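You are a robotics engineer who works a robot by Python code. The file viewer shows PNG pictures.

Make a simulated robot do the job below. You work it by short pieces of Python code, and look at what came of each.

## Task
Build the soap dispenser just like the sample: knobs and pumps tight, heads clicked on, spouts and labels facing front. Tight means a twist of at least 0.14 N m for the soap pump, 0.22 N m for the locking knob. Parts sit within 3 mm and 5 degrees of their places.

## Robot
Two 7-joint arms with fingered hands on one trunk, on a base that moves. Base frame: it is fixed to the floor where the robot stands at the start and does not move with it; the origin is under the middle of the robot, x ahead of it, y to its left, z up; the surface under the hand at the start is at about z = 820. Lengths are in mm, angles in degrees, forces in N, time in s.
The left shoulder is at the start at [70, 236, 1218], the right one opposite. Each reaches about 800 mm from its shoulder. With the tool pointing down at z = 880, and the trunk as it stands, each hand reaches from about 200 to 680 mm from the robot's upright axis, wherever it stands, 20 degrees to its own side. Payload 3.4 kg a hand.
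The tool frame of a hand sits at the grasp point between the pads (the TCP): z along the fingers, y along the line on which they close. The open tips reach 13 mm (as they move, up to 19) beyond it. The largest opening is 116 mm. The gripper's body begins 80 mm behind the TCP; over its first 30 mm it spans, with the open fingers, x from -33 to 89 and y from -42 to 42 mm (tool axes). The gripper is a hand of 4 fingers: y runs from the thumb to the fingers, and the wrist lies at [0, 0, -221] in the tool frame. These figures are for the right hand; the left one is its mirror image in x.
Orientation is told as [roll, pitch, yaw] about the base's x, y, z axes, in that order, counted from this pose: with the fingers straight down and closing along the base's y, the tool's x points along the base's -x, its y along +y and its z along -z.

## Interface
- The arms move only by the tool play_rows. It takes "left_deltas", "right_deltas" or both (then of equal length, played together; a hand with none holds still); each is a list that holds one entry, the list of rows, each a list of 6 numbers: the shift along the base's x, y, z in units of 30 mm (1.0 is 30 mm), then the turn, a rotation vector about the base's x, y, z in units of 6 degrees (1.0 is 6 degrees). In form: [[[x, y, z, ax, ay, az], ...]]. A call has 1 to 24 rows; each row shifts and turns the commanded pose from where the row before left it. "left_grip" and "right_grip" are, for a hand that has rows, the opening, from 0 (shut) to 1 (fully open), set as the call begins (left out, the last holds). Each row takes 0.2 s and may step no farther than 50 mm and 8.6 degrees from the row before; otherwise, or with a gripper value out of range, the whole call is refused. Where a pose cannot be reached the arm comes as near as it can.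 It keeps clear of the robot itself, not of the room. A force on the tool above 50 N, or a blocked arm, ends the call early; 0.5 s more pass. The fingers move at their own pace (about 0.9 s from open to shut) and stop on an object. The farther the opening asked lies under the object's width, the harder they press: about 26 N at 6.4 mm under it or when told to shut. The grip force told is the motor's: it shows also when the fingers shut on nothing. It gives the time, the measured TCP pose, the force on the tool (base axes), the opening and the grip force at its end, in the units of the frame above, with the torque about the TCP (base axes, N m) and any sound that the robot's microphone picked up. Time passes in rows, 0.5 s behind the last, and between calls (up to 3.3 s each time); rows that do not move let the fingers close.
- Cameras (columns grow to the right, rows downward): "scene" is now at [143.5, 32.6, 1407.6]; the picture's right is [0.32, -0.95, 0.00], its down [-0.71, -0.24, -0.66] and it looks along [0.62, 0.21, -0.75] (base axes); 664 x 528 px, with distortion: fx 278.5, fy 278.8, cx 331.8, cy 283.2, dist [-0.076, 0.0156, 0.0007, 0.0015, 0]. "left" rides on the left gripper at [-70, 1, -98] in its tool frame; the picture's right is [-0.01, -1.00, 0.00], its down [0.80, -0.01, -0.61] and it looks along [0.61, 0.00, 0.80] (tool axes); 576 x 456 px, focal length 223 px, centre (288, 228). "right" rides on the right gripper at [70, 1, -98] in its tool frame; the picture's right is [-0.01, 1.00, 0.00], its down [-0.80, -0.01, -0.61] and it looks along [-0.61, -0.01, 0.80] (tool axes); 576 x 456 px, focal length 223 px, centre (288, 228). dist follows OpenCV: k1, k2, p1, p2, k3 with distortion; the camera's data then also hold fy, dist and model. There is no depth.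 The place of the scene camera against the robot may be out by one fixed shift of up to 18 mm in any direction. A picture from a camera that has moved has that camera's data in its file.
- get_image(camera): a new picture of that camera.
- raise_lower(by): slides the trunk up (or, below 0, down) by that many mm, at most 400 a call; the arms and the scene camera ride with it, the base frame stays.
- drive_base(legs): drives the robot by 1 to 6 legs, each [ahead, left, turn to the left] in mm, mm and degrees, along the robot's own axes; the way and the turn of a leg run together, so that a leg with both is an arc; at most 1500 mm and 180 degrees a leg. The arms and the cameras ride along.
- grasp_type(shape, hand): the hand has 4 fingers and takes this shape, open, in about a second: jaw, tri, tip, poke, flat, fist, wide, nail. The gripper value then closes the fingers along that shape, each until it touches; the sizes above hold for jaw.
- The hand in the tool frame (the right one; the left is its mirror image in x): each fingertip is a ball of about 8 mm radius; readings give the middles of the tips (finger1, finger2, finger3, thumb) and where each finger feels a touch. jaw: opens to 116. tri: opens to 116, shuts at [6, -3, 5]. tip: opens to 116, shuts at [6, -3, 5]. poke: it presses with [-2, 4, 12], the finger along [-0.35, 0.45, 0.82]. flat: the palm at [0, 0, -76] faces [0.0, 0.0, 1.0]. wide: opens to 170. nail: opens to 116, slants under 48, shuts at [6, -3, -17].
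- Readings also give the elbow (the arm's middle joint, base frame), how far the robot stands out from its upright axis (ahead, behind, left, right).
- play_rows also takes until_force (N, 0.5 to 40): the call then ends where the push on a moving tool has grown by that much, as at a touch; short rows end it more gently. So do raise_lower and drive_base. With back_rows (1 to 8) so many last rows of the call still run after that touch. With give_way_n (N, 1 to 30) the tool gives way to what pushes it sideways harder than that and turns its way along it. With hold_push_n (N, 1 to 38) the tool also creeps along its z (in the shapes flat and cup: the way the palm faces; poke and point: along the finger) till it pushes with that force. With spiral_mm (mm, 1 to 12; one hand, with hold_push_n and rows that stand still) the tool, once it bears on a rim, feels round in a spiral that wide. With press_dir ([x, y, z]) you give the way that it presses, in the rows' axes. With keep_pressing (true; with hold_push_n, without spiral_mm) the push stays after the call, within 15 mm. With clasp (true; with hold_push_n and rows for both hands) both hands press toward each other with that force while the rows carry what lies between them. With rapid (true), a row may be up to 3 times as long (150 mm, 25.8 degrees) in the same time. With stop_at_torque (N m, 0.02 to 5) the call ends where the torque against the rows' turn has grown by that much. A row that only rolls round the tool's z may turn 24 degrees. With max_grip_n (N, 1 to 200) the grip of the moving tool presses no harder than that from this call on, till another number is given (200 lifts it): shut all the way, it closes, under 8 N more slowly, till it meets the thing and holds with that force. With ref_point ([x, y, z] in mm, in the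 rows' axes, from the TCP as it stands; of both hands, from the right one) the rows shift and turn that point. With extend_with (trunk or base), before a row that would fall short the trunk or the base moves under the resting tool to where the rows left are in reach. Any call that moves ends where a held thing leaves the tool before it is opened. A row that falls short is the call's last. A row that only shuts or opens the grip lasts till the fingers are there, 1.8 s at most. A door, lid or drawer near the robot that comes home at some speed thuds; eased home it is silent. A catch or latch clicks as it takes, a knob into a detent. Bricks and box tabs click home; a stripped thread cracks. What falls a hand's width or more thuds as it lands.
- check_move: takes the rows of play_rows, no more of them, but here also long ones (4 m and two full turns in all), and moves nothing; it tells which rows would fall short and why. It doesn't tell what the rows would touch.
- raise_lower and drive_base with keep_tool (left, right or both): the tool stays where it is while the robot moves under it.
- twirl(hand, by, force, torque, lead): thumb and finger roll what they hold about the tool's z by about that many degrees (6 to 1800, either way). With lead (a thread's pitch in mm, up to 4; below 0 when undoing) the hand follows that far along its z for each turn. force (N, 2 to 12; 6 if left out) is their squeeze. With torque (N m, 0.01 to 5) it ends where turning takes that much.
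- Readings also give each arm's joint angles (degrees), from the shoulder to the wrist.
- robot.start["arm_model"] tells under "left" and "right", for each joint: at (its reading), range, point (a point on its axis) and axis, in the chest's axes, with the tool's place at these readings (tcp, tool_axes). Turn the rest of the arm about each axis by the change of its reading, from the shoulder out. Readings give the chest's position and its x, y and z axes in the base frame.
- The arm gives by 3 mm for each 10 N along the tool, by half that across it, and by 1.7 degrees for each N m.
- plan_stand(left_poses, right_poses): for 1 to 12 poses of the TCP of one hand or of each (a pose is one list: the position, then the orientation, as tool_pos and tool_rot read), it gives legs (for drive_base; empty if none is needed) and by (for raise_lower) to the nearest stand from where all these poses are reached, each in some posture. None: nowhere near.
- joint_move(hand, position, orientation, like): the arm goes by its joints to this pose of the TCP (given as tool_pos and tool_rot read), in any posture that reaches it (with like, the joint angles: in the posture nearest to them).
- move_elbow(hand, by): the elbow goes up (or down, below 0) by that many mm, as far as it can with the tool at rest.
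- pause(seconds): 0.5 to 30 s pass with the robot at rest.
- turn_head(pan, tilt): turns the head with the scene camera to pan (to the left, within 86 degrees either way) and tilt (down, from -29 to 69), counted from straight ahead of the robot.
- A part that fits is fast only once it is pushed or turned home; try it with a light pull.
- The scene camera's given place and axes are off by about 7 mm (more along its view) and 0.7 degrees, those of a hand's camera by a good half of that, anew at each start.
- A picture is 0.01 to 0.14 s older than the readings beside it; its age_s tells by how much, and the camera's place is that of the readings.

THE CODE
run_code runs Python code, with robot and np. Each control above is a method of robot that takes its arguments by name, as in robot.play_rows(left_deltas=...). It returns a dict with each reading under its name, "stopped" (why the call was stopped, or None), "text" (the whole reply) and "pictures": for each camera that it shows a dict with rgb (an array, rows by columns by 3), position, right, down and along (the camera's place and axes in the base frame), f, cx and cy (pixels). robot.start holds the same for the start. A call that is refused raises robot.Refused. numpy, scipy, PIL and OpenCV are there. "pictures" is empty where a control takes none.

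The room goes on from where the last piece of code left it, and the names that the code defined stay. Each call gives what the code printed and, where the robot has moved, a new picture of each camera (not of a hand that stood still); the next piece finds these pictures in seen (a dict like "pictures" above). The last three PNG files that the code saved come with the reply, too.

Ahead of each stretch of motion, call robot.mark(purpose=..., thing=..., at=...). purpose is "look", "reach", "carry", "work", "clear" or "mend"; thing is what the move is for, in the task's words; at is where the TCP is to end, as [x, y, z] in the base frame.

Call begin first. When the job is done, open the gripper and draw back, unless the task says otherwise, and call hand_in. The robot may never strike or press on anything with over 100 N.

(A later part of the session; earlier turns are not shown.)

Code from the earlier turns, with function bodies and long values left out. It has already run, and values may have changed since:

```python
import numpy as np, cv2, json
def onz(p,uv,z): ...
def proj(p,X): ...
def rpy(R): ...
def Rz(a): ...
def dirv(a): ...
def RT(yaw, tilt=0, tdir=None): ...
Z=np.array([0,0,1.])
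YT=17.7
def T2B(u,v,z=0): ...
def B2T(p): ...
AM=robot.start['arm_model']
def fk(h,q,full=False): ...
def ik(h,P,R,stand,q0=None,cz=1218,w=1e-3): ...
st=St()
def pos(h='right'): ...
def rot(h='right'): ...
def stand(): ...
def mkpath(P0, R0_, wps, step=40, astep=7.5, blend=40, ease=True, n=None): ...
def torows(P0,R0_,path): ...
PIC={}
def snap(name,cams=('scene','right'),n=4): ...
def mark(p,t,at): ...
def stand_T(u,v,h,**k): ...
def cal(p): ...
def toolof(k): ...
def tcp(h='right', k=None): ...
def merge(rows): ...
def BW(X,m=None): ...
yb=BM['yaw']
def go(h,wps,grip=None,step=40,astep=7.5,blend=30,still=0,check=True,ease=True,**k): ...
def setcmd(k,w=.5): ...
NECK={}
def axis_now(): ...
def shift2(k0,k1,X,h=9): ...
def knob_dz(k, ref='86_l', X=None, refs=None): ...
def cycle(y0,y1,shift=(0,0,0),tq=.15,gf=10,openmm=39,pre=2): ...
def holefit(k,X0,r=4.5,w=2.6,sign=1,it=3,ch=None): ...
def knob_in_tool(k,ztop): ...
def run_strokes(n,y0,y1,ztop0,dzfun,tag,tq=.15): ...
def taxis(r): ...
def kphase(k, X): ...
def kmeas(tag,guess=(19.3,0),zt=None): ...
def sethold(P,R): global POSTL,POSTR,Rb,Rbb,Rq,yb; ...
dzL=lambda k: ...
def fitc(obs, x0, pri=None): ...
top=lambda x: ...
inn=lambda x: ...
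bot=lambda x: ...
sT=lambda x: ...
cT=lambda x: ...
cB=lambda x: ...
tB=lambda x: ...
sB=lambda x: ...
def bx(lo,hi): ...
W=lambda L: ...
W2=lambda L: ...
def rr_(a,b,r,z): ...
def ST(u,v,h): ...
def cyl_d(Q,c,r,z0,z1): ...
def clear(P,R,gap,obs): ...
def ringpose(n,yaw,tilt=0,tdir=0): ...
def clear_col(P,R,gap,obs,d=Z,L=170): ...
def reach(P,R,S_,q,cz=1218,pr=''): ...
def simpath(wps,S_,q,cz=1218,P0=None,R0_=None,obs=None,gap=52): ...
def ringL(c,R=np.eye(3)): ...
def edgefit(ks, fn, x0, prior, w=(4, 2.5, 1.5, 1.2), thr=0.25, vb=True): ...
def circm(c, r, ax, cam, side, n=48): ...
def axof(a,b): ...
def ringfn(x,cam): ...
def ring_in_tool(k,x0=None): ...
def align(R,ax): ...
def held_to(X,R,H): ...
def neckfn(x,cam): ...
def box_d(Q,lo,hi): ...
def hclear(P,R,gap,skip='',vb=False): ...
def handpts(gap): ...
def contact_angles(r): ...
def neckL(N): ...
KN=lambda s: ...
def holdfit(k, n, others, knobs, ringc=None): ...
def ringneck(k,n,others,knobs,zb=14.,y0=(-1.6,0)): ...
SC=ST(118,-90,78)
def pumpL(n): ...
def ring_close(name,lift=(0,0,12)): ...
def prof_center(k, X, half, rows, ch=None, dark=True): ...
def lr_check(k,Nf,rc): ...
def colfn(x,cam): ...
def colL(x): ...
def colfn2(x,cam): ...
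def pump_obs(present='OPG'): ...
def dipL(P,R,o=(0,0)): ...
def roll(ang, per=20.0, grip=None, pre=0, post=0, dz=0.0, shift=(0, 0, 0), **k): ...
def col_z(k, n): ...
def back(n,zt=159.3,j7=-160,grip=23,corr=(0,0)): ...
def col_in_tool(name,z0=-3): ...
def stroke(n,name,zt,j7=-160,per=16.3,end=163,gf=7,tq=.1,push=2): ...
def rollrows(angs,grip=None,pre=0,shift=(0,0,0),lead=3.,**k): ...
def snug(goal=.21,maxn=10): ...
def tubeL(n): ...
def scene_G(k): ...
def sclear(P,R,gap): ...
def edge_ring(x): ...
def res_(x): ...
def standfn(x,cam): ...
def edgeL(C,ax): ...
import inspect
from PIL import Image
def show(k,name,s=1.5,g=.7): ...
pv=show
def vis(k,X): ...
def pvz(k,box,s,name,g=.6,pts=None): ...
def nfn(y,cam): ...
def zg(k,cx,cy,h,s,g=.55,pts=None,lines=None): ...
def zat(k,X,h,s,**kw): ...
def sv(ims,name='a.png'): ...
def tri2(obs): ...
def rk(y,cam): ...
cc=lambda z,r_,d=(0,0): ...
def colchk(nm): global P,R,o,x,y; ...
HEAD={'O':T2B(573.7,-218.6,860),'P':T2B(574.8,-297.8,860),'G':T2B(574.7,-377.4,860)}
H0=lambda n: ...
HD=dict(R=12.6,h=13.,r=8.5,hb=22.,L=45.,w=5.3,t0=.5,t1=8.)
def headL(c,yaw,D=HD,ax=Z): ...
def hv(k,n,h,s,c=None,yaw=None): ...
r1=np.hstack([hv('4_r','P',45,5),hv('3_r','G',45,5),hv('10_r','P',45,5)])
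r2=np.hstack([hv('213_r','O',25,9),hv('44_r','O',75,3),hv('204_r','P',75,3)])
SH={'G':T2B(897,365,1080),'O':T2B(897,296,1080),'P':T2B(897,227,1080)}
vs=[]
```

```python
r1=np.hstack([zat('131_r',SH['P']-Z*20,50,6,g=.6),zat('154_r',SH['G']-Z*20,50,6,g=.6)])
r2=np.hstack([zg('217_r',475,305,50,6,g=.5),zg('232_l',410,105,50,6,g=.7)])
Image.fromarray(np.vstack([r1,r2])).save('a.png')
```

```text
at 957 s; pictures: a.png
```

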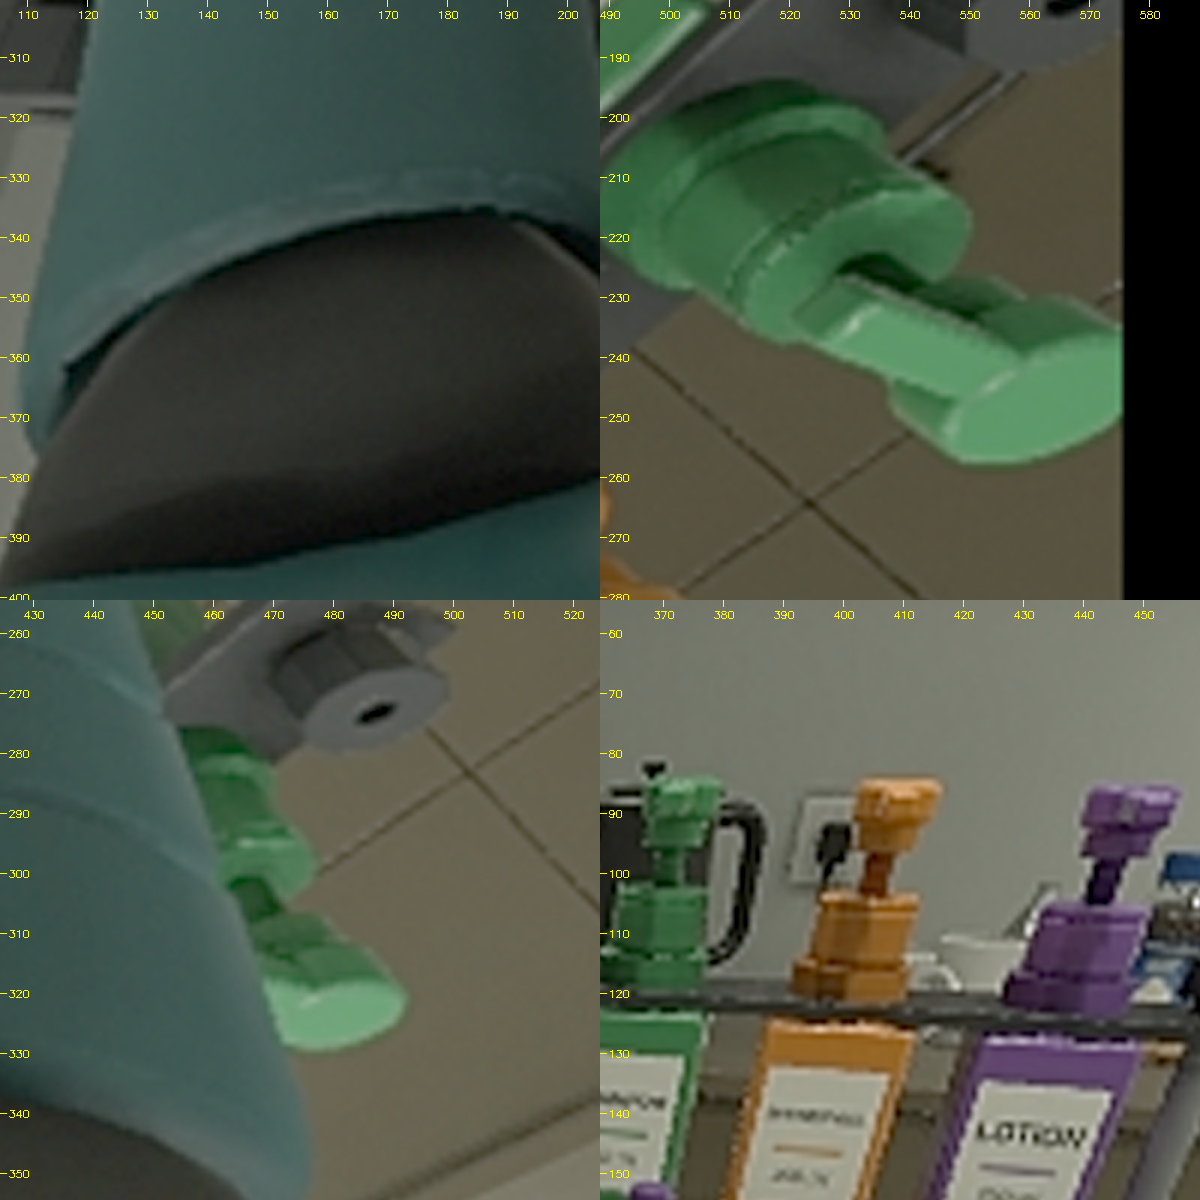

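```python
cS=tri2([('154_r',(562.5,246.5)),('232_l',(373.3,85.0))]);print(B2T(cS))
c2=tri2([('154_r',(531.5,224)),('232_l',(370.5,102.7))]);print(B2T(c2))
def stackL(c,zb,hb,ht,yaw):
    cc=lambda z,r_:[c*[1,1,0]+Z*(zb+z)+r_*dirv(a) for a in range(0,361,10)]
    D=dict(HD);D.update(R=12.8,L=42.5,w=4.6,t1=7.5,hb=ht-hb)
    return [(cc(124.3,20),(0,0,255)),(cc(134,20),(0,0,255)),(cc(157,16.2),(0,0,255))]+headL(c*[1,1,0]+Z*(zb+ht),yaw,D)
zb_=c2[2]-157;print(zb_,cS[2]-zb_)
L_=stackL(c2,zb_,170,cS[2]-zb_,YT+180)
sv([zat('154_r',c2+Z*5,50,6,g=.6,lines=L_),zat('232_l',c2+Z*5,25,12,g=.7,lines=L_)])
```

```text
[ 895.34  365.39 1084.08]
[ 896.33  365.33 1050.8 ]
893.8010917153911 190.27810349507922
at 957 s; pictures: a.png
```

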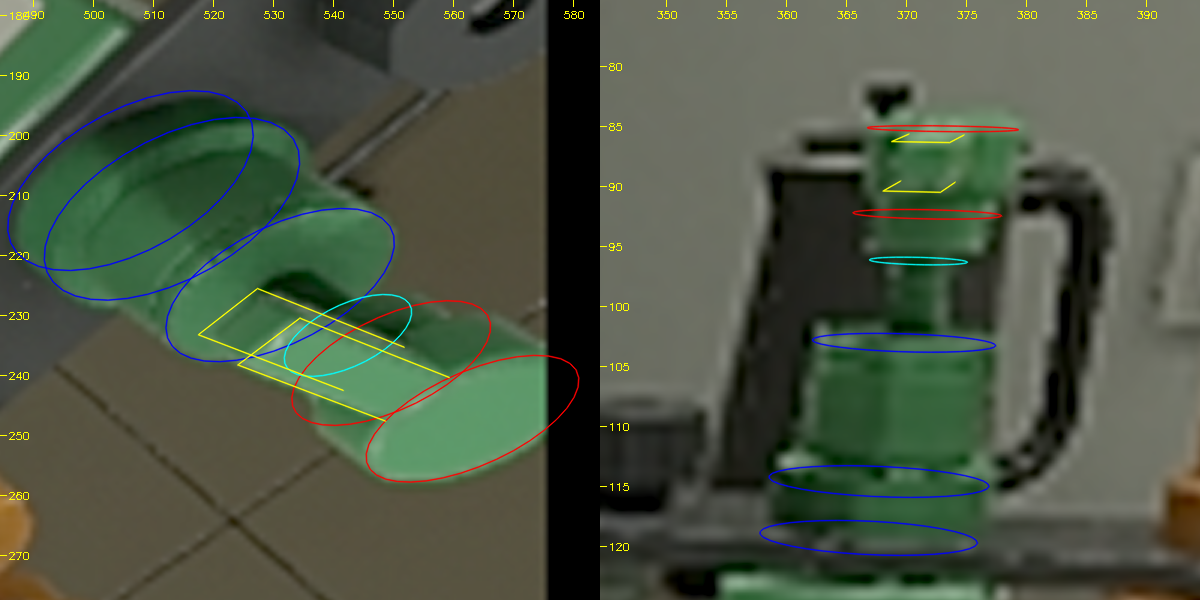

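```python
HD.update(R=12.8,h=11.,r=9.,hb=21.,L=42.5,w=4.6,t0=.5,t1=7.5)
RH=RT(YT+180);RS=RT(yb+180)
S_=stand();cz=st.r['chest position'][2]
q=np.array([53.,132,-137,106,-58,14,-75])
for czz in (1277,1350,1420):
  for n in 'OPG':
    reach(HEAD[n]+T2B(-19,0,0),RH,S_,q,czz,n+' %d'%czz)
    reach(HEAD[n]+T2B(-19,0,60),RH,S_,q,czz,n+' up')
P0,R0=tcp()
for n in 'OPG':
    wps=[(P0+Z*90,R0),(T2B(670,230,1065),RT(130)),(T2B(680,-20,1000),RT(165)),(HEAD[n]+T2B(-19,0,60),RH),(HEAD[n]+T2B(-19,0,0),RH)]
    rows=torows(P0,R0,mkpath(P0,R0,wps,step=40))
    print(n,len(rows),robot.check_move(right_deltas=[merge(rows)])['text'][:600])
print(AM['right']['range'])
```

```text
O 1277     [  38.  128. -141.  123.  -52.   -6.  -79.] err 0.0 d 326 elbow [ 565. -194. 1385.] sh [ 367.  -37. 1277.]
O up       [  34.  145. -134.  131.  -61.    5.  -75.] err 0.0 d 294 elbow [ 509. -205. 1442.] sh [ 367.  -37. 1277.]
P 1277     [  56.  147. -147.  111.  -65.   16.  -83.] err 14.1 d 373 elbow [ 486. -263. 1379.] sh [ 367.  -37. 1277.]
P up       [  40.  147. -145.  117.   -8.   13. -137.] err 0.0 d 349 elbow [ 494. -226. 1431.] sh [ 367.  -37. 1277.]
G 1277     [  59.  147. -147.   98.  -55.   28.  -97.] err 46.6 d 423 elbow [ 485. -268. 1368.] sh [ 367.  -37. 1277.]
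G up       [  45.  147. -147.  104.  -23.   23. -126.] err 27.1 d 402 elbow [ 491. -239. 1416.] sh [ 367.  -37. 1277.]
O 1350     [  36.  101. -147.  111.  -62.  -23.  -52.] err 0.0 d 375 elbow [ 624. -132. 1365.] sh [ 367.  -37. 1350.]
O up       [  40.  125. -143.  121.  -51.   -8.  -79.] err 0.0 d 334 elbow [ 573. -192. 1445.] sh [ 367.  -37. 1350.]
P 1350     [  15.   85. -147.   99.  -73.  -44.  -29.] err 0.0 d 419 elbow [ 630. -105. 1305.] sh [ 367.  -37. 1350.]
P up       [  39.  126. -147.  111.   41.    8. -172.] err 26.3 d 373 elbow [ 571. -193. 1447.] sh [ 367.  -37. 1350.]
G 1350     [  -7.   70. -143.   82.  -71.  -60.  -17.] err 0.0 d 473 elbow [ 605. -124. 1243.] sh [ 367.  -37. 1350.]
G up       [ -66.   82.  -75.   79.   71.   52. -172.] err 48.9 d 483 elbow [ 617. -146. 1317.] sh [ 367.  -37. 1350.]
O 1420     [  18.   80. -135.   96.  -59.  -32.  -39.] err 0.0 d 428 elbow [ 627.  -89. 1348.] sh [ 367.  -37. 1420.]
O up       [  34.   97. -147.  109.  -61.  -26.  -49.] err 0.0 d 382 elbow [ 628. -122. 1421.] sh [ 367.  -37. 1420.]
P 1420     [   8.   69. -143.   84.  -66.  -46.  -22.] err 0.0 d 467 elbow [ 608.  -94. 1301.] sh [ 367.  -37. 1420.]
P up       [  14.   82. -147.   97.  -72.  -45.  -28.] err 0.0 d 426 elbow [ 628. -102. 1363.] sh [ 367.  -37. 1420.]
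G 1420     [ -13.   59. -136.   66.  -69.  -54.  -11.] err 0.0 d 516 elbow [ 573. -138. 1269.] sh [ 367.  -37. 1420.]
G up       [  -8.   68. -143.   80.  -70.  -59.  -16.] err 0.0 d 479 elbow [ 601. -124. 1305.] sh [ 367.  -37. 1420.]
O 23 every row is in reach
right fingertips at the last pose, as now bent (base frame): [[616.0, -43.0, 857.0], [580.0, -56.0, 857.0], [574.0, -37.0, 858.0], [610.0, -23.0, 857.0]]
P 25 right hand would fall short: row 12, 13 (row 12: joint 2, 3 at its end (1 is at the shoulder); short by 13.0 mm and 1.0 degrees; another posture of the arm reaches the last pose; with extend_with the robot looks for a place from which the rows are in reach)
right fingertips at the last pose, as now bent (base frame): [[641.0, -119.0, 857.0], [605.0, -131.0, 857.0], [599.0, -112.0, 858.0], [635.0, -99.0, 857.0]]
G 27 every row is in reach
right fingertips at the last pose, as now bent (base frame): [[665.0, -195.0, 856.0], [629.0, -207.0, 856.0], [624.0, -188.0, 857.0], [659.0, -175.0, 856.0]]
[[-66.0, 170.0], [-23.0, 147.0], [-147.0, 147.0], [2.0, 144.0], [-164.0, 164.0], [-115.0, 115.0], [-172.0, 172.0]]
at 957 s; pictures: scene
```

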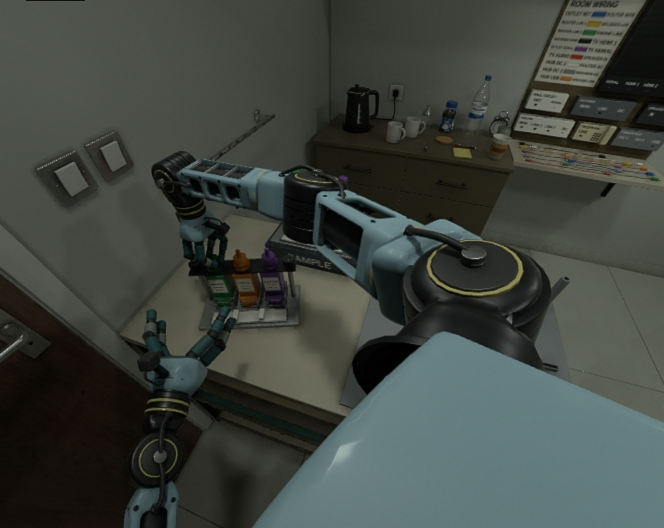

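```python
last=None
for k in PIC:
    s=PIC[k]['state'];v=s['robot x, y, heading']
    if last is None or np.abs(np.array(v)-last).max()>3:
        print(k,B2T(np.array(v[:2])).round(),round(v[2]-YT,1),s['stands out'],s['chest position'][2]);last=np.array(v)
print(robot.start['stands out'])
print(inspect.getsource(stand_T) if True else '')
poses=[]
for n in 'OPG':
    poses+=[list(HEAD[n]+T2B(-19,0,0))+list(rpy(RH)),list(HEAD[n]+T2B(-19,0,50))+list(rpy(RH))]
    c=BW([NECK[n][0]-19,NECK[n][1],190]);poses+=[list(c)+list(rpy(RS)),list(c+Z*45)+list(rpy(RS))]
r=robot.plan_stand(right_poses=[[float(a) for a in p] for p in poses]);print(r['text'])
```

```text
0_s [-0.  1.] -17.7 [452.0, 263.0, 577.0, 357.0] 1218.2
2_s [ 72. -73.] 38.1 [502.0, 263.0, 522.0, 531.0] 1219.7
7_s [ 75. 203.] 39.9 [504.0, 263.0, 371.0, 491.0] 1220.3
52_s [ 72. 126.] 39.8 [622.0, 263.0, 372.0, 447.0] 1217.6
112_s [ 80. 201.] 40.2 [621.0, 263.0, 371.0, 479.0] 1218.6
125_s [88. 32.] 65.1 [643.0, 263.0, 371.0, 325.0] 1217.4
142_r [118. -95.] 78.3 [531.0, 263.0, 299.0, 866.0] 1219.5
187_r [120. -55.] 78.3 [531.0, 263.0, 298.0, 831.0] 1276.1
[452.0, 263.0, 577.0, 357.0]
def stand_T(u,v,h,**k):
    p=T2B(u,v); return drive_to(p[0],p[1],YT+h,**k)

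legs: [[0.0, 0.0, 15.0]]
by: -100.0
at 957 s; pictures: scene
```

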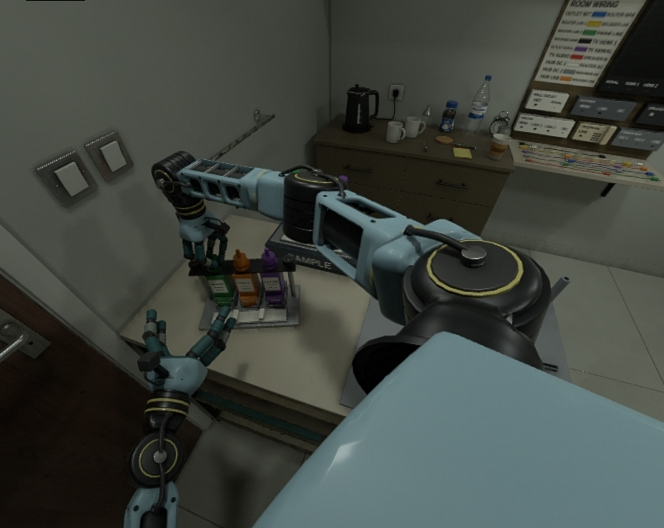

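```python
def SB(u,v,h): p=T2B(u,v);return np.array([p[0],p[1],YT+h])
rg=np.array(AM['right']['range'])
def carry_wps(n):
    c=BW([NECK[n][0]-19,NECK[n][1],0])*[1,1,0]
    return [(HEAD[n]+T2B(-19,0,45),RH),(T2B(590,-100,960),RH),(T2B(620,200,1055),RT(yb+174)),(c+Z*1062,RS),(c+Z*1023,RS)]
def simp(P0,R0,wps,S_,q,cz):
    out=[]
    for P,R in mkpath(P0,R0,wps,step=30,astep=5,blend=30,ease=False):
        q,e,d=reach(P,R,S_,q,cz,pr=None);out.append(np.r_[q,e,d])
    return np.array(out)
for S_T in [(78,150,40),(82,115,48),(85,75,55)]:
  for cz in (1218,1277):
    S2=SB(*S_T)
    for n in 'OG':
        q,e,d=reach(HEAD[n]+T2B(-19,0,0),RH,S2,np.array([50.,110,-110,100,-70,40,-80]),cz,pr=None)
        o=simp(HEAD[n]+T2B(-19,0,0),RH,carry_wps(n),S2,q,cz)
        print(S_T,cz,n,'q0',q.round().tolist(),'qe',o[-1,:7].round().tolist(),'err %.1f'%o[:,7].max(),'d',o[:,8].min().round(),o[:,8].max().round(),'margin',np.minimum(o[:,:7]-rg[:,0],rg[:,1]-o[:,:7]).min(0).round().tolist(),'j6min',o[:,5].min().round())
```

```text
(78, 150, 40) 1218 O q0 [22.0, 125.0, -89.0, 109.0, -56.0, 28.0, -86.0] qe [-66.0, 147.0, 61.0, 85.0, -69.0, 71.0, -27.0] err 29.4 d 317.0 475.0 margin [0.0, 0.0, 60.0, 19.0, 95.0, 33.0, 85.0] j6min 31.0
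(78, 150, 40) 1218 G q0 [45.0, 119.0, -113.0, 74.0, -36.0, 43.0, -124.0] qe [-66.0, 147.0, 63.0, 90.0, -71.0, 63.0, -21.0] err 70.6 d 318.0 485.0 margin [0.0, 0.0, 39.0, 19.0, 93.0, 33.0, 49.0] j6min 36.0
(78, 150, 40) 1277 O q0 [47.0, 116.0, -108.0, 102.0, -77.0, 32.0, -75.0] qe [75.0, 26.0, -73.0, 72.0, -106.0, 96.0, -29.0] err 0.0 d 324.0 501.0 margin [93.0, 23.0, 43.0, 20.0, 58.0, 11.0, 97.0] j6min 36.0
(78, 150, 40) 1277 G q0 [55.0, 109.0, -128.0, 67.0, -29.0, 39.0, -129.0] qe [-66.0, 147.0, 54.0, 94.0, -72.0, 53.0, -20.0] err 82.0 d 324.0 502.0 margin [0.0, 0.0, 28.0, 20.0, 92.0, 44.0, 47.0] j6min 31.0
(82, 115, 48) 1218 O q0 [36.0, 132.0, -105.0, 114.0, -65.0, 28.0, -80.0] qe [-66.0, 147.0, 58.0, 79.0, -66.0, 75.0, -26.0] err 8.1 d 296.0 487.0 margin [0.0, 0.0, 49.0, 14.0, 97.0, 34.0, 82.0] j6min 26.0
(82, 115, 48) 1218 G q0 [44.0, 125.0, -123.0, 80.0, -25.0, 38.0, -131.0] qe [-66.0, 147.0, 60.0, 84.0, -69.0, 67.0, -20.0] err 49.4 d 296.0 481.0 margin [0.0, 0.0, 29.0, 14.0, 95.0, 33.0, 42.0] j6min 27.0
(82, 115, 48) 1277 O q0 [45.0, 122.0, -115.0, 107.0, -74.0, 24.0, -73.0] qe [68.0, 31.0, -61.0, 75.0, -113.0, 101.0, -26.0] err 0.0 d 303.0 492.0 margin [96.0, 16.0, 38.0, 15.0, 51.0, 6.0, 96.0] j6min 26.0
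(82, 115, 48) 1277 G q0 [54.0, 116.0, -137.0, 73.0, -18.0, 34.0, -136.0] qe [-66.0, 147.0, 52.0, 88.0, -69.0, 56.0, -19.0] err 60.5 d 303.0 486.0 margin [0.0, 0.0, 18.0, 15.0, 95.0, 44.0, 39.0] j6min 17.0
(85, 75, 55) 1218 O q0 [35.0, 136.0, -111.0, 118.0, -63.0, 22.0, -80.0] qe [-64.0, 147.0, 51.0, 75.0, -62.0, 75.0, -26.0] err 0.3 d 280.0 493.0 margin [2.0, 0.0, 42.0, 10.0, 100.0, 38.0, 76.0] j6min 20.0
(85, 75, 55) 1218 G q0 [41.0, 129.0, -131.0, 86.0, -13.0, 33.0, -139.0] qe [-66.0, 147.0, 58.0, 78.0, -67.0, 69.0, -20.0] err 37.5 d 280.0 495.0 margin [0.0, 0.0, 21.0, 10.0, 96.0, 34.0, 33.0] j6min 24.0
(85, 75, 55) 1277 O q0 [38.0, 124.0, -118.0, 111.0, -69.0, 15.0, -72.0] qe [-66.0, 147.0, 45.0, 79.0, -62.0, 65.0, -25.0] err 7.6 d 289.0 488.0 margin [0.0, 0.0, 36.0, 12.0, 102.0, 45.0, 89.0] j6min 14.0
(85, 75, 55) 1277 G q0 [63.0, 128.0, -141.0, 79.0, -32.0, 32.0, -127.0] qe [-66.0, 147.0, 49.0, 83.0, -66.0, 58.0, -19.0] err 48.5 d 289.0 485.0 margin [0.0, 0.0, 12.0, 12.0, 98.0, 42.0, 46.0] j6min 18.0
at 957 s; pictures: none, as the robot has not moved
```

```python
def carry_wps(n):
    c=BW([NECK[n][0]-19,NECK[n][1],0])*[1,1,0];h=HEAD[n]+T2B(-19,0,0)
    return [(h+Z*45,RH),(T2B(660,-170,935),RH),(T2B(705,20,985),RT(yb+165)),(T2B(675,220,1058),RT(yb+174)),(c+Z*1062,RS),(c+Z*1023,RS)]
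for S_T in [(78,150,40),(82,115,48),(85,75,55),(88,32,65)]:
  for cz in (1218,1277):
    S2=SB(*S_T)
    for n in 'OG':
        # start at the holder with a known posture and run the path backwards
        w=carry_wps(n);Pe,Re_=w[-1];wb=w[-2::-1]+[(HEAD[n]+T2B(-19,0,0),RH)]
        q,e,d=reach(Pe,Re_,S2,np.array([75.,35,-68,60,-105,95,-25]),cz,pr=None)
        o=simp(Pe,Re_,wb,S2,q,cz)
        print(S_T,cz,n,'q0',q.round().tolist(),'qe',o[-1,:7].round().tolist(),'err %.1f'%o[:,7].max(),'d',o[:,8].min().round(),o[:,8].max().round(),'margin',np.minimum(o[:,:7]-rg[:,0],rg[:,1]-o[:,:7]).min(0).round().tolist(),'j6min',o[:,5].min().round())
```

```text
(78, 150, 40) 1218 O q0 [81.0, 26.0, -70.0, 72.0, -103.0, 102.0, -28.0] qe [62.0, 129.0, -107.0, 109.0, -84.0, 49.0, -74.0] err 0.0 d 373.0 501.0 margin [87.0, 15.0, 40.0, 33.0, 62.0, 8.0, 97.0] j6min 49.0
(78, 150, 40) 1218 G q0 [85.0, 11.0, -75.0, 56.0, -102.0, 99.0, -29.0] qe [81.0, 128.0, -117.0, 74.0, -74.0, 60.0, -110.0] err 0.0 d 411.0 536.0 margin [82.0, 15.0, 30.0, 43.0, 63.0, 9.0, 62.0] j6min 60.0
(78, 150, 40) 1277 O q0 [78.0, 27.0, -78.0, 72.0, -102.0, 94.0, -28.0] qe [59.0, 119.0, -114.0, 102.0, -83.0, 37.0, -73.0] err 0.0 d 394.0 498.0 margin [89.0, 23.0, 33.0, 38.0, 63.0, 17.0, 99.0] j6min 37.0
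(78, 150, 40) 1277 G q0 [82.0, 12.0, -81.0, 56.0, -101.0, 91.0, -29.0] qe [85.0, 121.0, -132.0, 67.0, -65.0, 50.0, -114.0] err 0.0 d 420.0 534.0 margin [85.0, 22.0, 15.0, 45.0, 64.0, 19.0, 58.0] j6min 50.0
(82, 115, 48) 1218 O q0 [79.0, 33.0, -68.0, 76.0, -103.0, 103.0, -24.0] qe [66.0, 139.0, -113.0, 114.0, -87.0, 48.0, -72.0] err 0.0 d 354.0 491.0 margin [88.0, 4.0, 34.0, 28.0, 62.0, 7.0, 98.0] j6min 48.0
(82, 115, 48) 1218 G q0 [84.0, 19.0, -74.0, 59.0, -102.0, 99.0, -25.0] qe [85.0, 142.0, -117.0, 80.0, -80.0, 62.0, -108.0] err 0.0 d 389.0 529.0 margin [83.0, 3.0, 30.0, 37.0, 63.0, 9.0, 64.0] j6min 62.0
(82, 115, 48) 1277 O q0 [75.0, 34.0, -73.0, 75.0, -104.0, 95.0, -24.0] qe [58.0, 126.0, -120.0, 107.0, -84.0, 32.0, -70.0] err 0.0 d 375.0 488.0 margin [93.0, 15.0, 27.0, 33.0, 61.0, 15.0, 101.0] j6min 32.0
(82, 115, 48) 1277 G q0 [80.0, 19.0, -79.0, 59.0, -102.0, 92.0, -25.0] qe [89.0, 136.0, -129.0, 73.0, -75.0, 52.0, -110.0] err 0.0 d 399.0 527.0 margin [81.0, 10.0, 18.0, 39.0, 63.0, 18.0, 62.0] j6min 52.0
(85, 75, 55) 1218 O q0 [79.0, 37.0, -67.0, 75.0, -103.0, 103.0, -22.0] qe [53.0, 142.0, -115.0, 118.0, -80.0, 35.0, -71.0] err 0.0 d 336.0 492.0 margin [89.0, 0.0, 32.0, 23.0, 62.0, 7.0, 99.0] j6min 35.0
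(85, 75, 55) 1218 G q0 [83.0, 23.0, -70.0, 58.0, -105.0, 101.0, -24.0] qe [67.0, 144.0, -125.0, 86.0, -60.0, 46.0, -111.0] err 0.0 d 372.0 533.0 margin [85.0, 0.0, 22.0, 32.0, 60.0, 8.0, 60.0] j6min 46.0
(85, 75, 55) 1277 O q0 [73.0, 38.0, -69.0, 75.0, -106.0, 96.0, -23.0] qe [60.0, 133.0, -126.0, 111.0, -88.0, 29.0, -64.0] err 0.0 d 358.0 489.0 margin [95.0, 8.0, 21.0, 29.0, 60.0, 14.0, 105.0] j6min 29.0
(85, 75, 55) 1277 G q0 [79.0, 23.0, -76.0, 57.0, -103.0, 93.0, -24.0] qe [84.0, 144.0, -131.0, 79.0, -73.0, 48.0, -108.0] err 0.0 d 383.0 530.0 margin [86.0, 2.0, 16.0, 35.0, 62.0, 17.0, 64.0] j6min 47.0
(88, 32, 65) 1218 O q0 [77.0, 47.0, -66.0, 78.0, -102.0, 102.0, -19.0] qe [30.0, 138.0, -120.0, 121.0, -42.0, 13.0, -96.0] err 0.0 d 326.0 486.0 margin [90.0, 0.0, 27.0, 21.0, 63.0, 8.0, 75.0] j6min 13.0
(88, 32, 65) 1218 G q0 [81.0, 32.0, -67.0, 60.0, -106.0, 102.0, -22.0] qe [55.0, 144.0, -139.0, 89.0, -31.0, 34.0, -128.0] err 0.0 d 359.0 527.0 margin [87.0, 0.0, 8.0, 29.0, 59.0, 7.0, 43.0] j6min 34.0
(88, 32, 65) 1277 O q0 [71.0, 48.0, -67.0, 77.0, -104.0, 96.0, -20.0] qe [62.0, 141.0, -133.0, 114.0, -89.0, 26.0, -62.0] err 0.0 d 348.0 483.0 margin [96.0, 0.0, 14.0, 26.0, 61.0, 15.0, 105.0] j6min 26.0
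(88, 32, 65) 1277 G q0 [76.0, 32.0, -70.0, 60.0, -107.0, 95.0, -22.0] qe [72.0, 145.0, -143.0, 82.0, -50.0, 35.0, -117.0] err 0.0 d 370.0 524.0 margin [92.0, 0.0, 4.0, 32.0, 58.0, 15.0, 55.0] j6min 35.0
at 957 s; pictures: none, as the robot has not moved
```

```python
PL0,RL0=pos('left'),rot('left');S0_=stand()
def relpose(P,R,Sn,So=None):
    # world pose at stand So that has the same place against the robot as (P,R) has at stand Sn
    So=stand() if So is None else So;Q=Rz(So[2]-Sn[2]);return np.r_[So[:2],0]+Q@(P-np.r_[Sn[:2],0]),Q@R
for S_T in [(78,150,40),(70,135,43),(82,115,48),(85,75,55)]:
    S2=SB(*S_T);path=[relpose(PL0,RL0,S0_+(S2-S0_)*t) for t in np.linspace(0,1,11)[1:]]
    rows=torows(PL0,RL0,path);print(S_T,robot.check_move(left_deltas=[rows])['text'][:400].split('\n')[0])
    q=np.array(st.r['left_joint angles'])
    for P,R in path: q,e=ik('left',P,R,S0_,q,1277)
    pts=fk('left',q,True)[2];print(q.round(),round(e,1),'elbow',pts[3].round(),'wrist',pts[5].round())
print(AM['left']['range'])
```

```text
(78, 150, 40) left hand would fall short: row 8, 9, 10 (row 8: the arm would meet the robot's body; short by 9.0 mm and 2.0 degrees; another posture of the arm reaches the last pose; with extend_with the robot looks for a place from which the rows are in reach)
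[ -41.   -9.  -38.  119. -145.  -10. -155.] 0.0 elbow [ -91.  175. -217.] wrist [ 172.   24. -249.]
(70, 135, 43) left hand would fall short: row 7, 8, 9, 10 (row 7: the arm would meet the robot's body; short by 3.0 mm and 1.0 degrees; another posture of the arm reaches the last pose; with extend_with the robot looks for a place from which the rows are in reach)
[ -37.  -10.  -37.  117. -145.   -6. -154.] 0.0 elbow [ -76.  169. -225.] wrist [ 189.   21. -249.]
(82, 115, 48) left hand would fall short: row 9, 10 (row 9: the arm would meet the robot's body; short by 7.0 mm and 2.0 degrees; another posture of the arm reaches the last pose; with extend_with the robot looks for a place from which the rows are in reach)
[ -35.   -8.  -37.  117. -143.   -2. -153.] 0.0 elbow [ -66.  180. -234.] wrist [ 197.   26. -249.]
(85, 75, 55) every row is in reach
[ -27.   -7.  -36.  114. -141.    5. -150.] 0.0 elbow [ -32.  184. -251.] wrist [ 230.   28. -249.]
[[-66.0, 170.0], [-23.0, 147.0], [-147.0, 147.0], [2.0, 144.0], [-164.0, 164.0], [-115.0, 115.0], [-172.0, 172.0]]
at 957 s; pictures: scene
```

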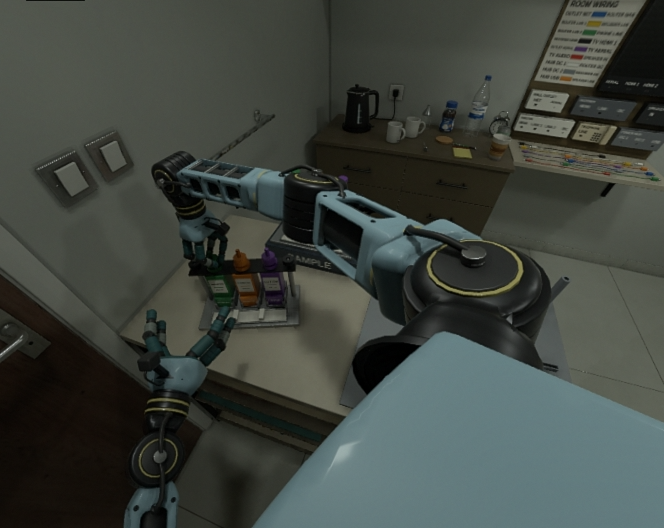

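```python
P0,R0=tcp()
for S_T in [(84,92,52),(85,75,55)]:
    S2=SB(*S_T);path=[relpose(PL0,RL0,S0_+(S2-S0_)*t) for t in np.linspace(0,1,11)[1:]]
    print(S_T,'left:',robot.check_move(left_deltas=[torows(PL0,RL0,path)])['text'][:300].split('\n')[0])
    pre=[(P0+Z*90,R0),(T2B(660,250,1070),RT(150))]
    Pm,Rm=pre[-1];Q=Rz(S2[2]-S0_[2]);Pn=np.r_[S2[:2],0]+Q@(Pm-np.r_[S0_[:2],0]);print('hand after drive',B2T(Pn).round(),rpy(Q@Rm).round())
    for n in 'OPG':
        w=carry_wps(n);h=HEAD[n]+T2B(-19,0,0)
        route=[w[1],w[0],(h,RH)]+w
        wps=pre+[relpose(P,R,S2) for P,R in route]
        rows=torows(P0,R0,mkpath(P0,R0,wps,step=40,blend=0))
        print(n,len(rows),robot.check_move(right_deltas=[merge(rows)])['text'][:300].split('\n')[0])
c=cal('213_s');print(B2T(onz(c,(120,331),819.5)),B2T(onz(c,(229,215),819.5)))
```

```text
(84, 92, 52) left: left hand would fall short: row 10 (row 10: the arm would meet the robot's body; short by 6.0 mm and 2.0 degrees; another posture of the arm reaches the last pose; with extend_with the robot looks for a place from which the rows are in reach)
hand after drive [ 703.  126. 1070.] [  0.   0. 124.]
O 45 every row is in reach
P 45 every row is in reach
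G 52 every row is in reach
(85, 75, 55) left: every row is in reach
hand after drive [ 701.  141. 1070.] [  0.   0. 127.]
O 44 every row is in reach
P 45 every row is in reach
G 52 every row is in reach
[403.23 700.61 819.5 ] [968.34 701.49 819.5 ]
at 957 s; pictures: scene
```

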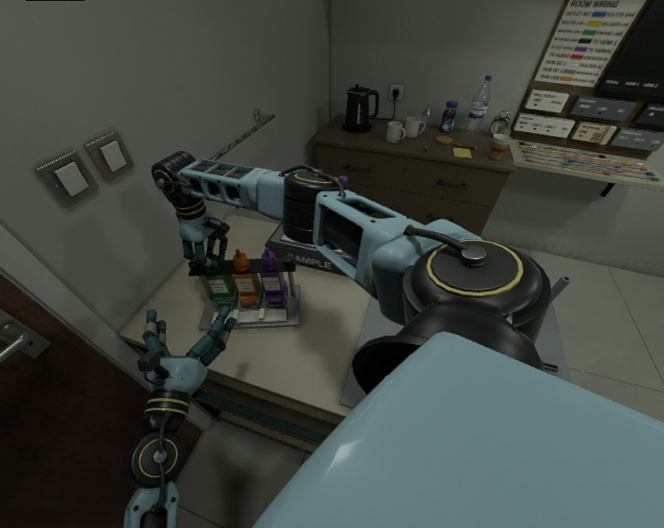

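```python
mark('clear','green soap pump',T2B(660,250,1070))
r=roll(-3,per=3,grip=24,post=2)
print(r['right_fingertips'],r.get('right_touch'))
assert not r.get('right_touch')
P0,R0=tcp();st.cmd=(P0,R0)
wps=[(P0+Z*85,R0),(T2B(660,250,1070),RT(165))]
path=mkpath(P0,R0,wps,step=42,blend=25)
print([hclear(P,R,40,'G' if i<2 else '') for i,(P,R) in enumerate(path)])
r=go('right',wps,step=42,blend=25)
mark('reach','orange head',HEAD['O']+T2B(-19,0,0))
r=stand_T(85,75,55,keep_tool='left');st.cmd=tcp()
print(r['text'])
snap('233',cams=('scene','left','right'))
pv('233_l','a.png')
```

```text
t958.4 yaw 103.5 j7 89.4 loc [  0.9  69.4 152.9] F [-0.5, -0.7, -0.6] T [-0.03, 0.03, 0.0] gap 24.5 gf 0.1  []
[[18.7, 21.1, 5.5], [-19.5, 21.2, 5.6], [-18.8, -19.6, 5.2], [18.4, -20.5, 4.4]] None
[(np.float64(18.6), 'knob1'), (np.float64(38.8), 'stemO'), (np.float64(44.9), 'stemG'), (np.float64(42.9), 'stemO'), (np.float64(44.6), 'stemO'), (np.float64(43.0), 'stemO'), (np.float64(43.6), 'stemP'), (np.float64(44.2), 'stemP'), (np.float64(40.2), 'stemP'), (np.float64(43.3), 'stemP'), (np.float64(55.6), 'stemP'), (np.float64(63.3), 'stemP')]
R t 961.3 stop: None pos=[552.3, 436.3, 1072.9] rot=[-0.3, 0.0, 164.9] force=[0.8, -0.1, -0.2] torque=[0.03, 0.02, 0.01] gap=24.0 force=0.0 joint angles=[66.0, 89.6, -62.7, 103.2, -89.6, 92.8, 34.9]
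    | right joints allow a turn about the tool's z of: [130.0, -200.0]
    lag [-0.43 -1.62  2.6 ]
drive None [69.7 72.2 76.3] T [88.35 47.59]
time: 964.9
left_tool_pos: [276.4, 462.9, 1040.5]
left_tool_rot: [178.3, -87.3, -139.7]
left_contact_force: [-0.5, -0.7, -0.3]
left_wrist_torque: [0.03, 0.02, 0.01]
left_finger_gap: 115.9
left_grasp_force: 0.1
left_shape: jaw
left_fingertips: [[-18.8, 66.1, 5.5], [19.3, 66.0, 4.8], [19.8, -65.7, 5.0], [-19.4, -66.1, 4.2]]
left_joint angles: [-21.4, -6.7, -36.5, 111.8, -140.7, 8.6, -146.6]
left_elbow: [-118.2, 110.1, 1017.5]
right_tool_pos: [619.0, 360.0, 1072.1]
right_tool_rot: [-0.3, -0.1, 145.2]
right_contact_force: [1.2, 0.1, 0.1]
right_wrist_torque: [0.01, 0.0, 0.03]
right_finger_gap: 24.0
right_grasp_force: 0.0
right_shape: jaw
right_fingertips: [[18.7, 20.4, 5.6], [-18.8, 19.9, 5.0], [-18.8, -19.6, 5.2], [18.4, -20.5, 4.4]]
right_joint angles: [65.9, 89.4, -62.7, 103.1, -89.7, 92.9, 34.9]
right_elbow: [589.4, 55.4, 1276.4]
trunk travel left (down, up): [-784.0, 156.0]
robot x, y, heading: [69.7, 72.2, 76.3]
stands out: [482.0, 263.0, 292.0, 567.0]
chest position: [70.9, 75.2, 1277.3]
chest axes: [[0.2329, 0.9725, -0.0012], [-0.9725, 0.2329, 0.0017], [0.002, 0.0008, 1.0]]
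head pan, tilt: [-60.0, 47.9]
cut short: leg 1
at 965 s; pictures: scene, right, left, a.png
```

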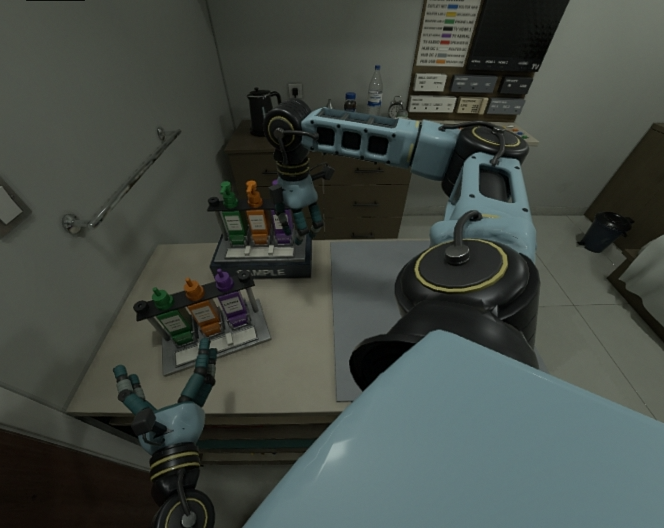

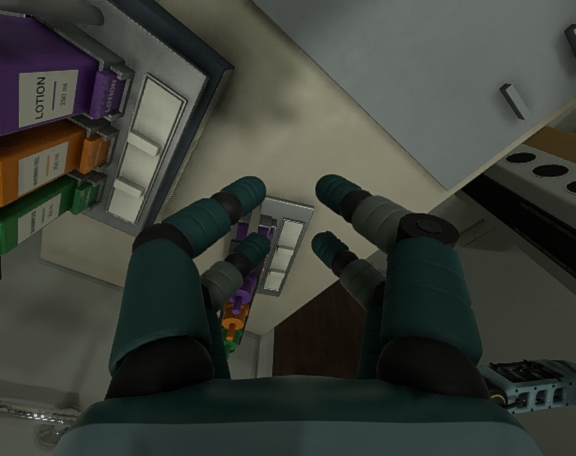

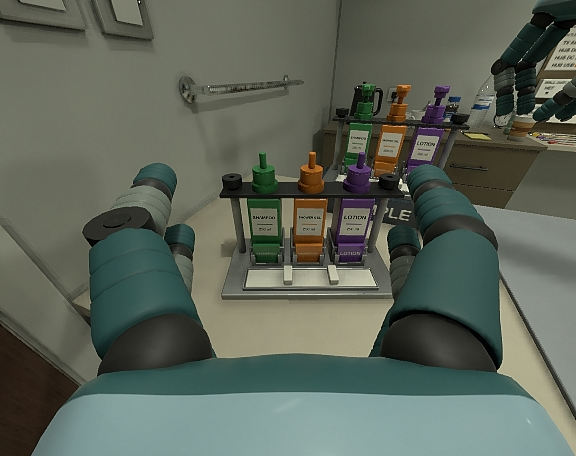

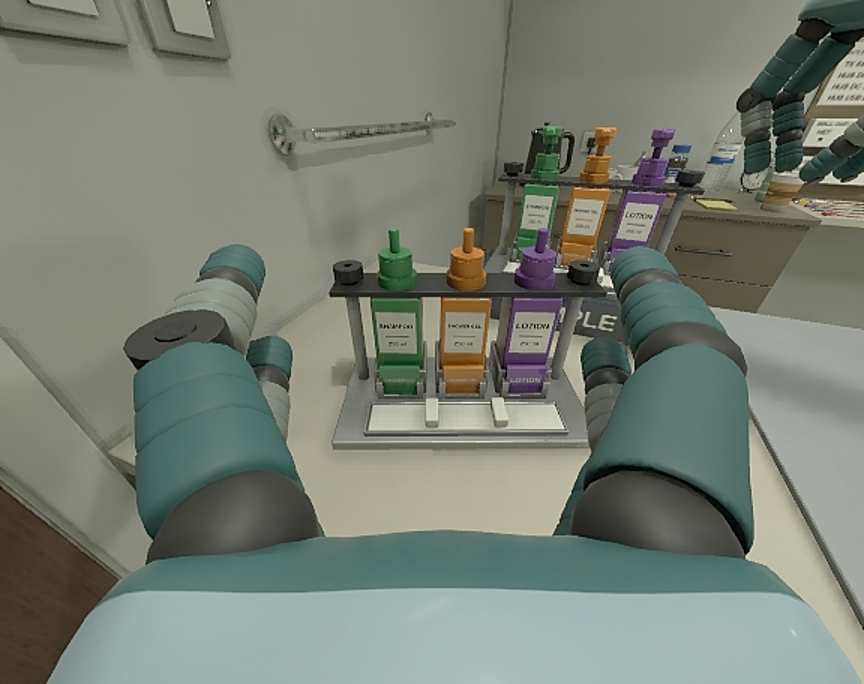

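```python
P0,R0=st.cmd;S2=stand();cz=1277
for n in 'OPG':
    w=carry_wps(n);h=HEAD[n]+T2B(-19,0,0)
    route=[w[2],w[1],w[0],(h,RH)]+w
    path=mkpath(P0,R0,route,step=40,blend=0);rows=torows(P0,R0,path)
    print(n,len(rows),robot.check_move(right_deltas=[merge(rows)])['text'][:300].split('\n')[0])
    rows=torows(P0,R0,mkpath(P0,R0,route[:4],step=35,blend=0))
    print(n,len(rows),robot.check_move(right_deltas=[merge(rows)])['text'][:300].split('\n')[0])
    o=simp(P0,R0,route,S2,np.array(st.r['right_joint angles']),cz)
    print('err %.1f'%o[:,7].max(),'d',o[:,8].min().round(),o[:,8].max().round(),'margin',np.minimum(o[:,:7]-rg[:,0],rg[:,1]-o[:,:7]).min(0).round().tolist(),'j6min',o[:,5].min().round(),o[-1].round())
```

```text
O 39 every row is in reach
O 20 every row is in reach
err 0.0 d 344.0 499.0 margin [91.0, 4.0, 22.0, 25.0, 62.0, 16.0, 109.0] j6min 32.0 [  77.   40.  -75.   73. -102.   93.  -21.    0.  499.]
P 39 every row is in reach
P 21 every row is in reach
err 0.0 d 373.0 462.0 margin [96.0, 2.0, 18.0, 33.0, 63.0, 15.0, 85.0] j6min 35.0 [  72.   53.  -70.   86. -101.   94.  -22.    0.  462.]
G 46 every row is in reach
G 23 every row is in reach
err 0.0 d 373.0 541.0 margin [89.0, 0.0, 15.0, 33.0, 58.0, 13.0, 64.0] j6min 40.0 [  79.   23.  -73.   53. -106.   94.  -25.    0.  541.]
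at 965 s; pictures: scene
```

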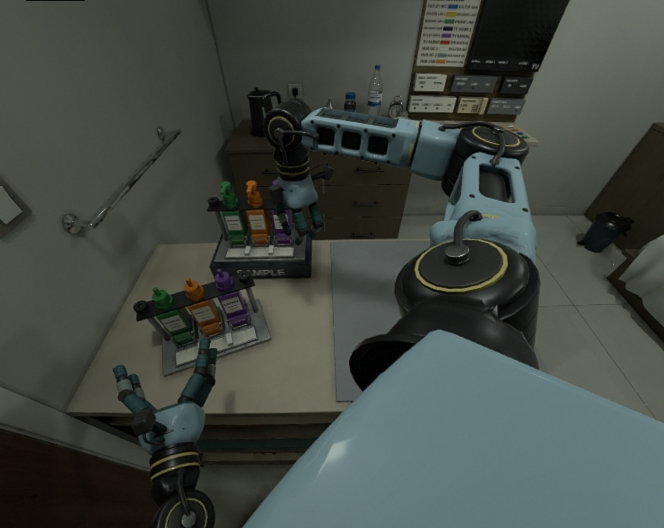

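```python
def headfn(x,cam,full=True):
    # x: top centre (3), spout heading, tilt x, tilt y
    ax=axof(x[4],x[5]) if len(x)>4 else Z;c=np.array(x[:3]);f=dirv(x[3]);f=f-ax*(f@ax);f/=np.linalg.norm(f);s=np.cross(ax,f)
    L,m=circm(c-ax*.3,HD['R'],ax,cam,0,60);m=m&~(((L-c)@f>0)&(np.abs((L-c)@s)<6));o=[(L,m)]
    L,m=circm(c-ax*HD['h'],HD['R'],ax,cam,1,60);m=m&~(((L-c)@f>0)&(np.abs((L-c)@s)<6));o.append((L,m))
    for sg in(-1,1):
        L=c-ax*HD['t0']+sg*HD['w']*s+f*np.linspace(15,HD['L']-1.5,22)[:,None];o.append((L,np.ones(22,bool)))
    L=c-ax*HD['t0']+f*HD['L']+s*np.linspace(-3,3,6)[:,None];o.append((L,np.ones(6,bool)))
    return o
def head_meas(name,c0,yaw0,prior=(.01,.01,.3,.05,2,2),h=60,s=5,w=(5,3,1.5,1.2)):
    k=name+'_r';P,R=toolof(k)
    x=edgefit(k,headfn,np.r_[c0,yaw0,0,0],list(prior),w=w);o=R.T@(x[:3]-P)
    print('head in tool',o.round(2),'spout - tool',round((x[3]-rpy(R)[2]+180)%360-180,2),'tilt',x[4:].round(1))
    im=zat(k,x[:3]+dirv(x[3])*12,h,s,g=.55,pts=np.vstack([L[m] for L,m in headfn(x,cal(k))]))
    return x,o,P,R,im
n='O';h=HEAD[n]+T2B(-19,0,0)
mark('reach','orange head',h)
wps=[(T2B(700,10,1005),RT(yb+135)),(T2B(650,-170,940),RT(YT+175)),(h+Z*42,RH),(h+Z*28,RH)]
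r=go('right',wps,grip=42/116,step=36,blend=25)
snap('234',cams=('right',))
x,o,P,R,im=head_meas('234',HEAD[n],YT+180);print(B2T(x[:3]));sv([im])
```

```text
R t 968.4 stop: None pos=[593.7, -43.1, 888.6] rot=[0.0, 0.2, -162.3] force=[0.3, 0.0, -0.9] torque=[0.01, 0.02, 0.0] gap=42.0 force=0.1 joint angles=[46.9, 136.3, -121.9, 117.5, -78.6, 21.9, -67.8]
    | right joints allow a turn about the tool's z of: [360.0, -100.0]
    lag [-1.23 -3.44  0.56]
edgefit [611.75 -33.11 857.84 197.93   0.1   -0.  ] n 120 med 0.20
head in tool [20.18 -3.81 30.75] spout - tool 0.25 tilt [ 0.1 -0. ]
[ 572.73 -217.53  857.84]
at 968 s; pictures: scene, right, a.png
```

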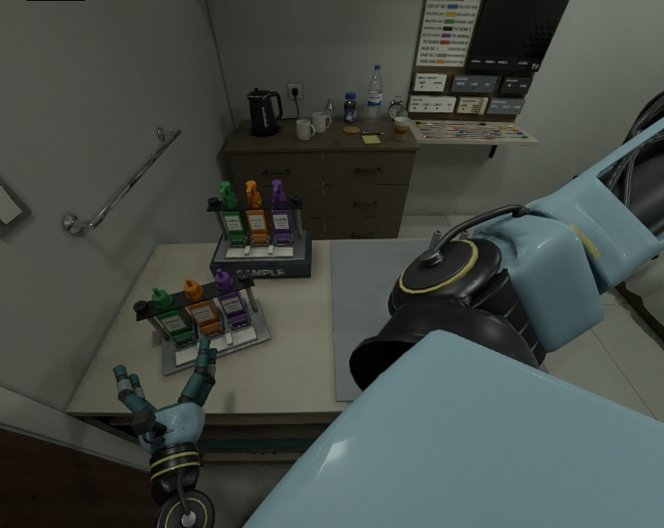

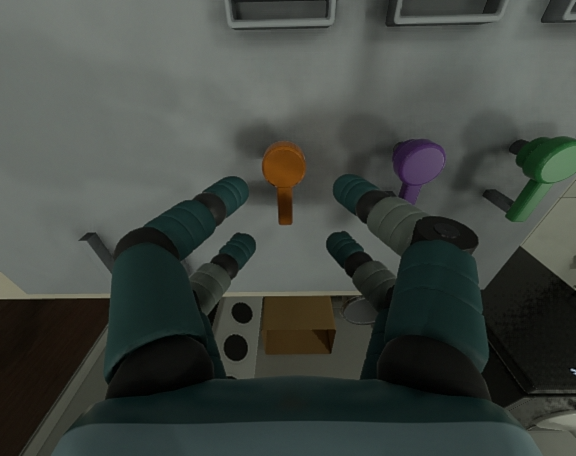

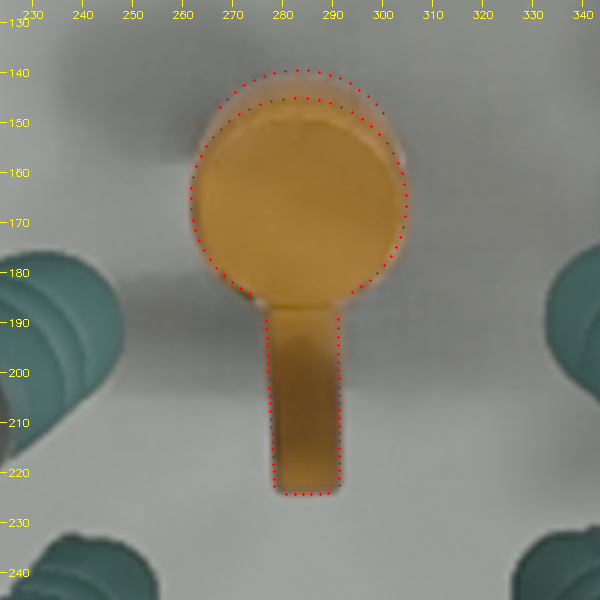

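```python
setcmd('234_r',.6)
tg=x[:3]-RH@[19,0,0.3]
r=go('right',[(tg+Z*14,RH),(tg,RH)],step=9,blend=5)
snap('235',cams=('right',))
x,o,P,R,im=head_meas('235',x[:3],x[3],h=70,s=5);print(B2T(x[:3]),r['right_fingertips']);sv([im])
```

```text
R t 970.6 stop: None pos=[593.9, -37.3, 857.0] rot=[0.0, 0.1, -162.3] force=[0.6, 0.3, 0.9] torque=[0.01, 0.0, 0.02] gap=42.0 force=0.0 joint angles=[46.5, 128.5, -125.2, 114.2, -82.3, 16.3, -61.1]
    | right joints allow a turn about the tool's z of: [360.0, -110.0]
    lag [-0.38  1.36 -1.  ]
edgefit [612.45 -33.05 860.48 198.01  -2.39  -0.02] n 123 med 0.18
head in tool [20.3   1.56 -3.14] spout - tool 0.27 tilt [-2.4 -0. ]
[ 573.41 -217.69  860.48] [[18.6, 28.5, 4.8], [-19.8, 29.7, 4.5], [-18.2, -29.2, 5.0], [17.9, -29.1, 4.6]]
at 971 s; pictures: scene, right, a.png
```

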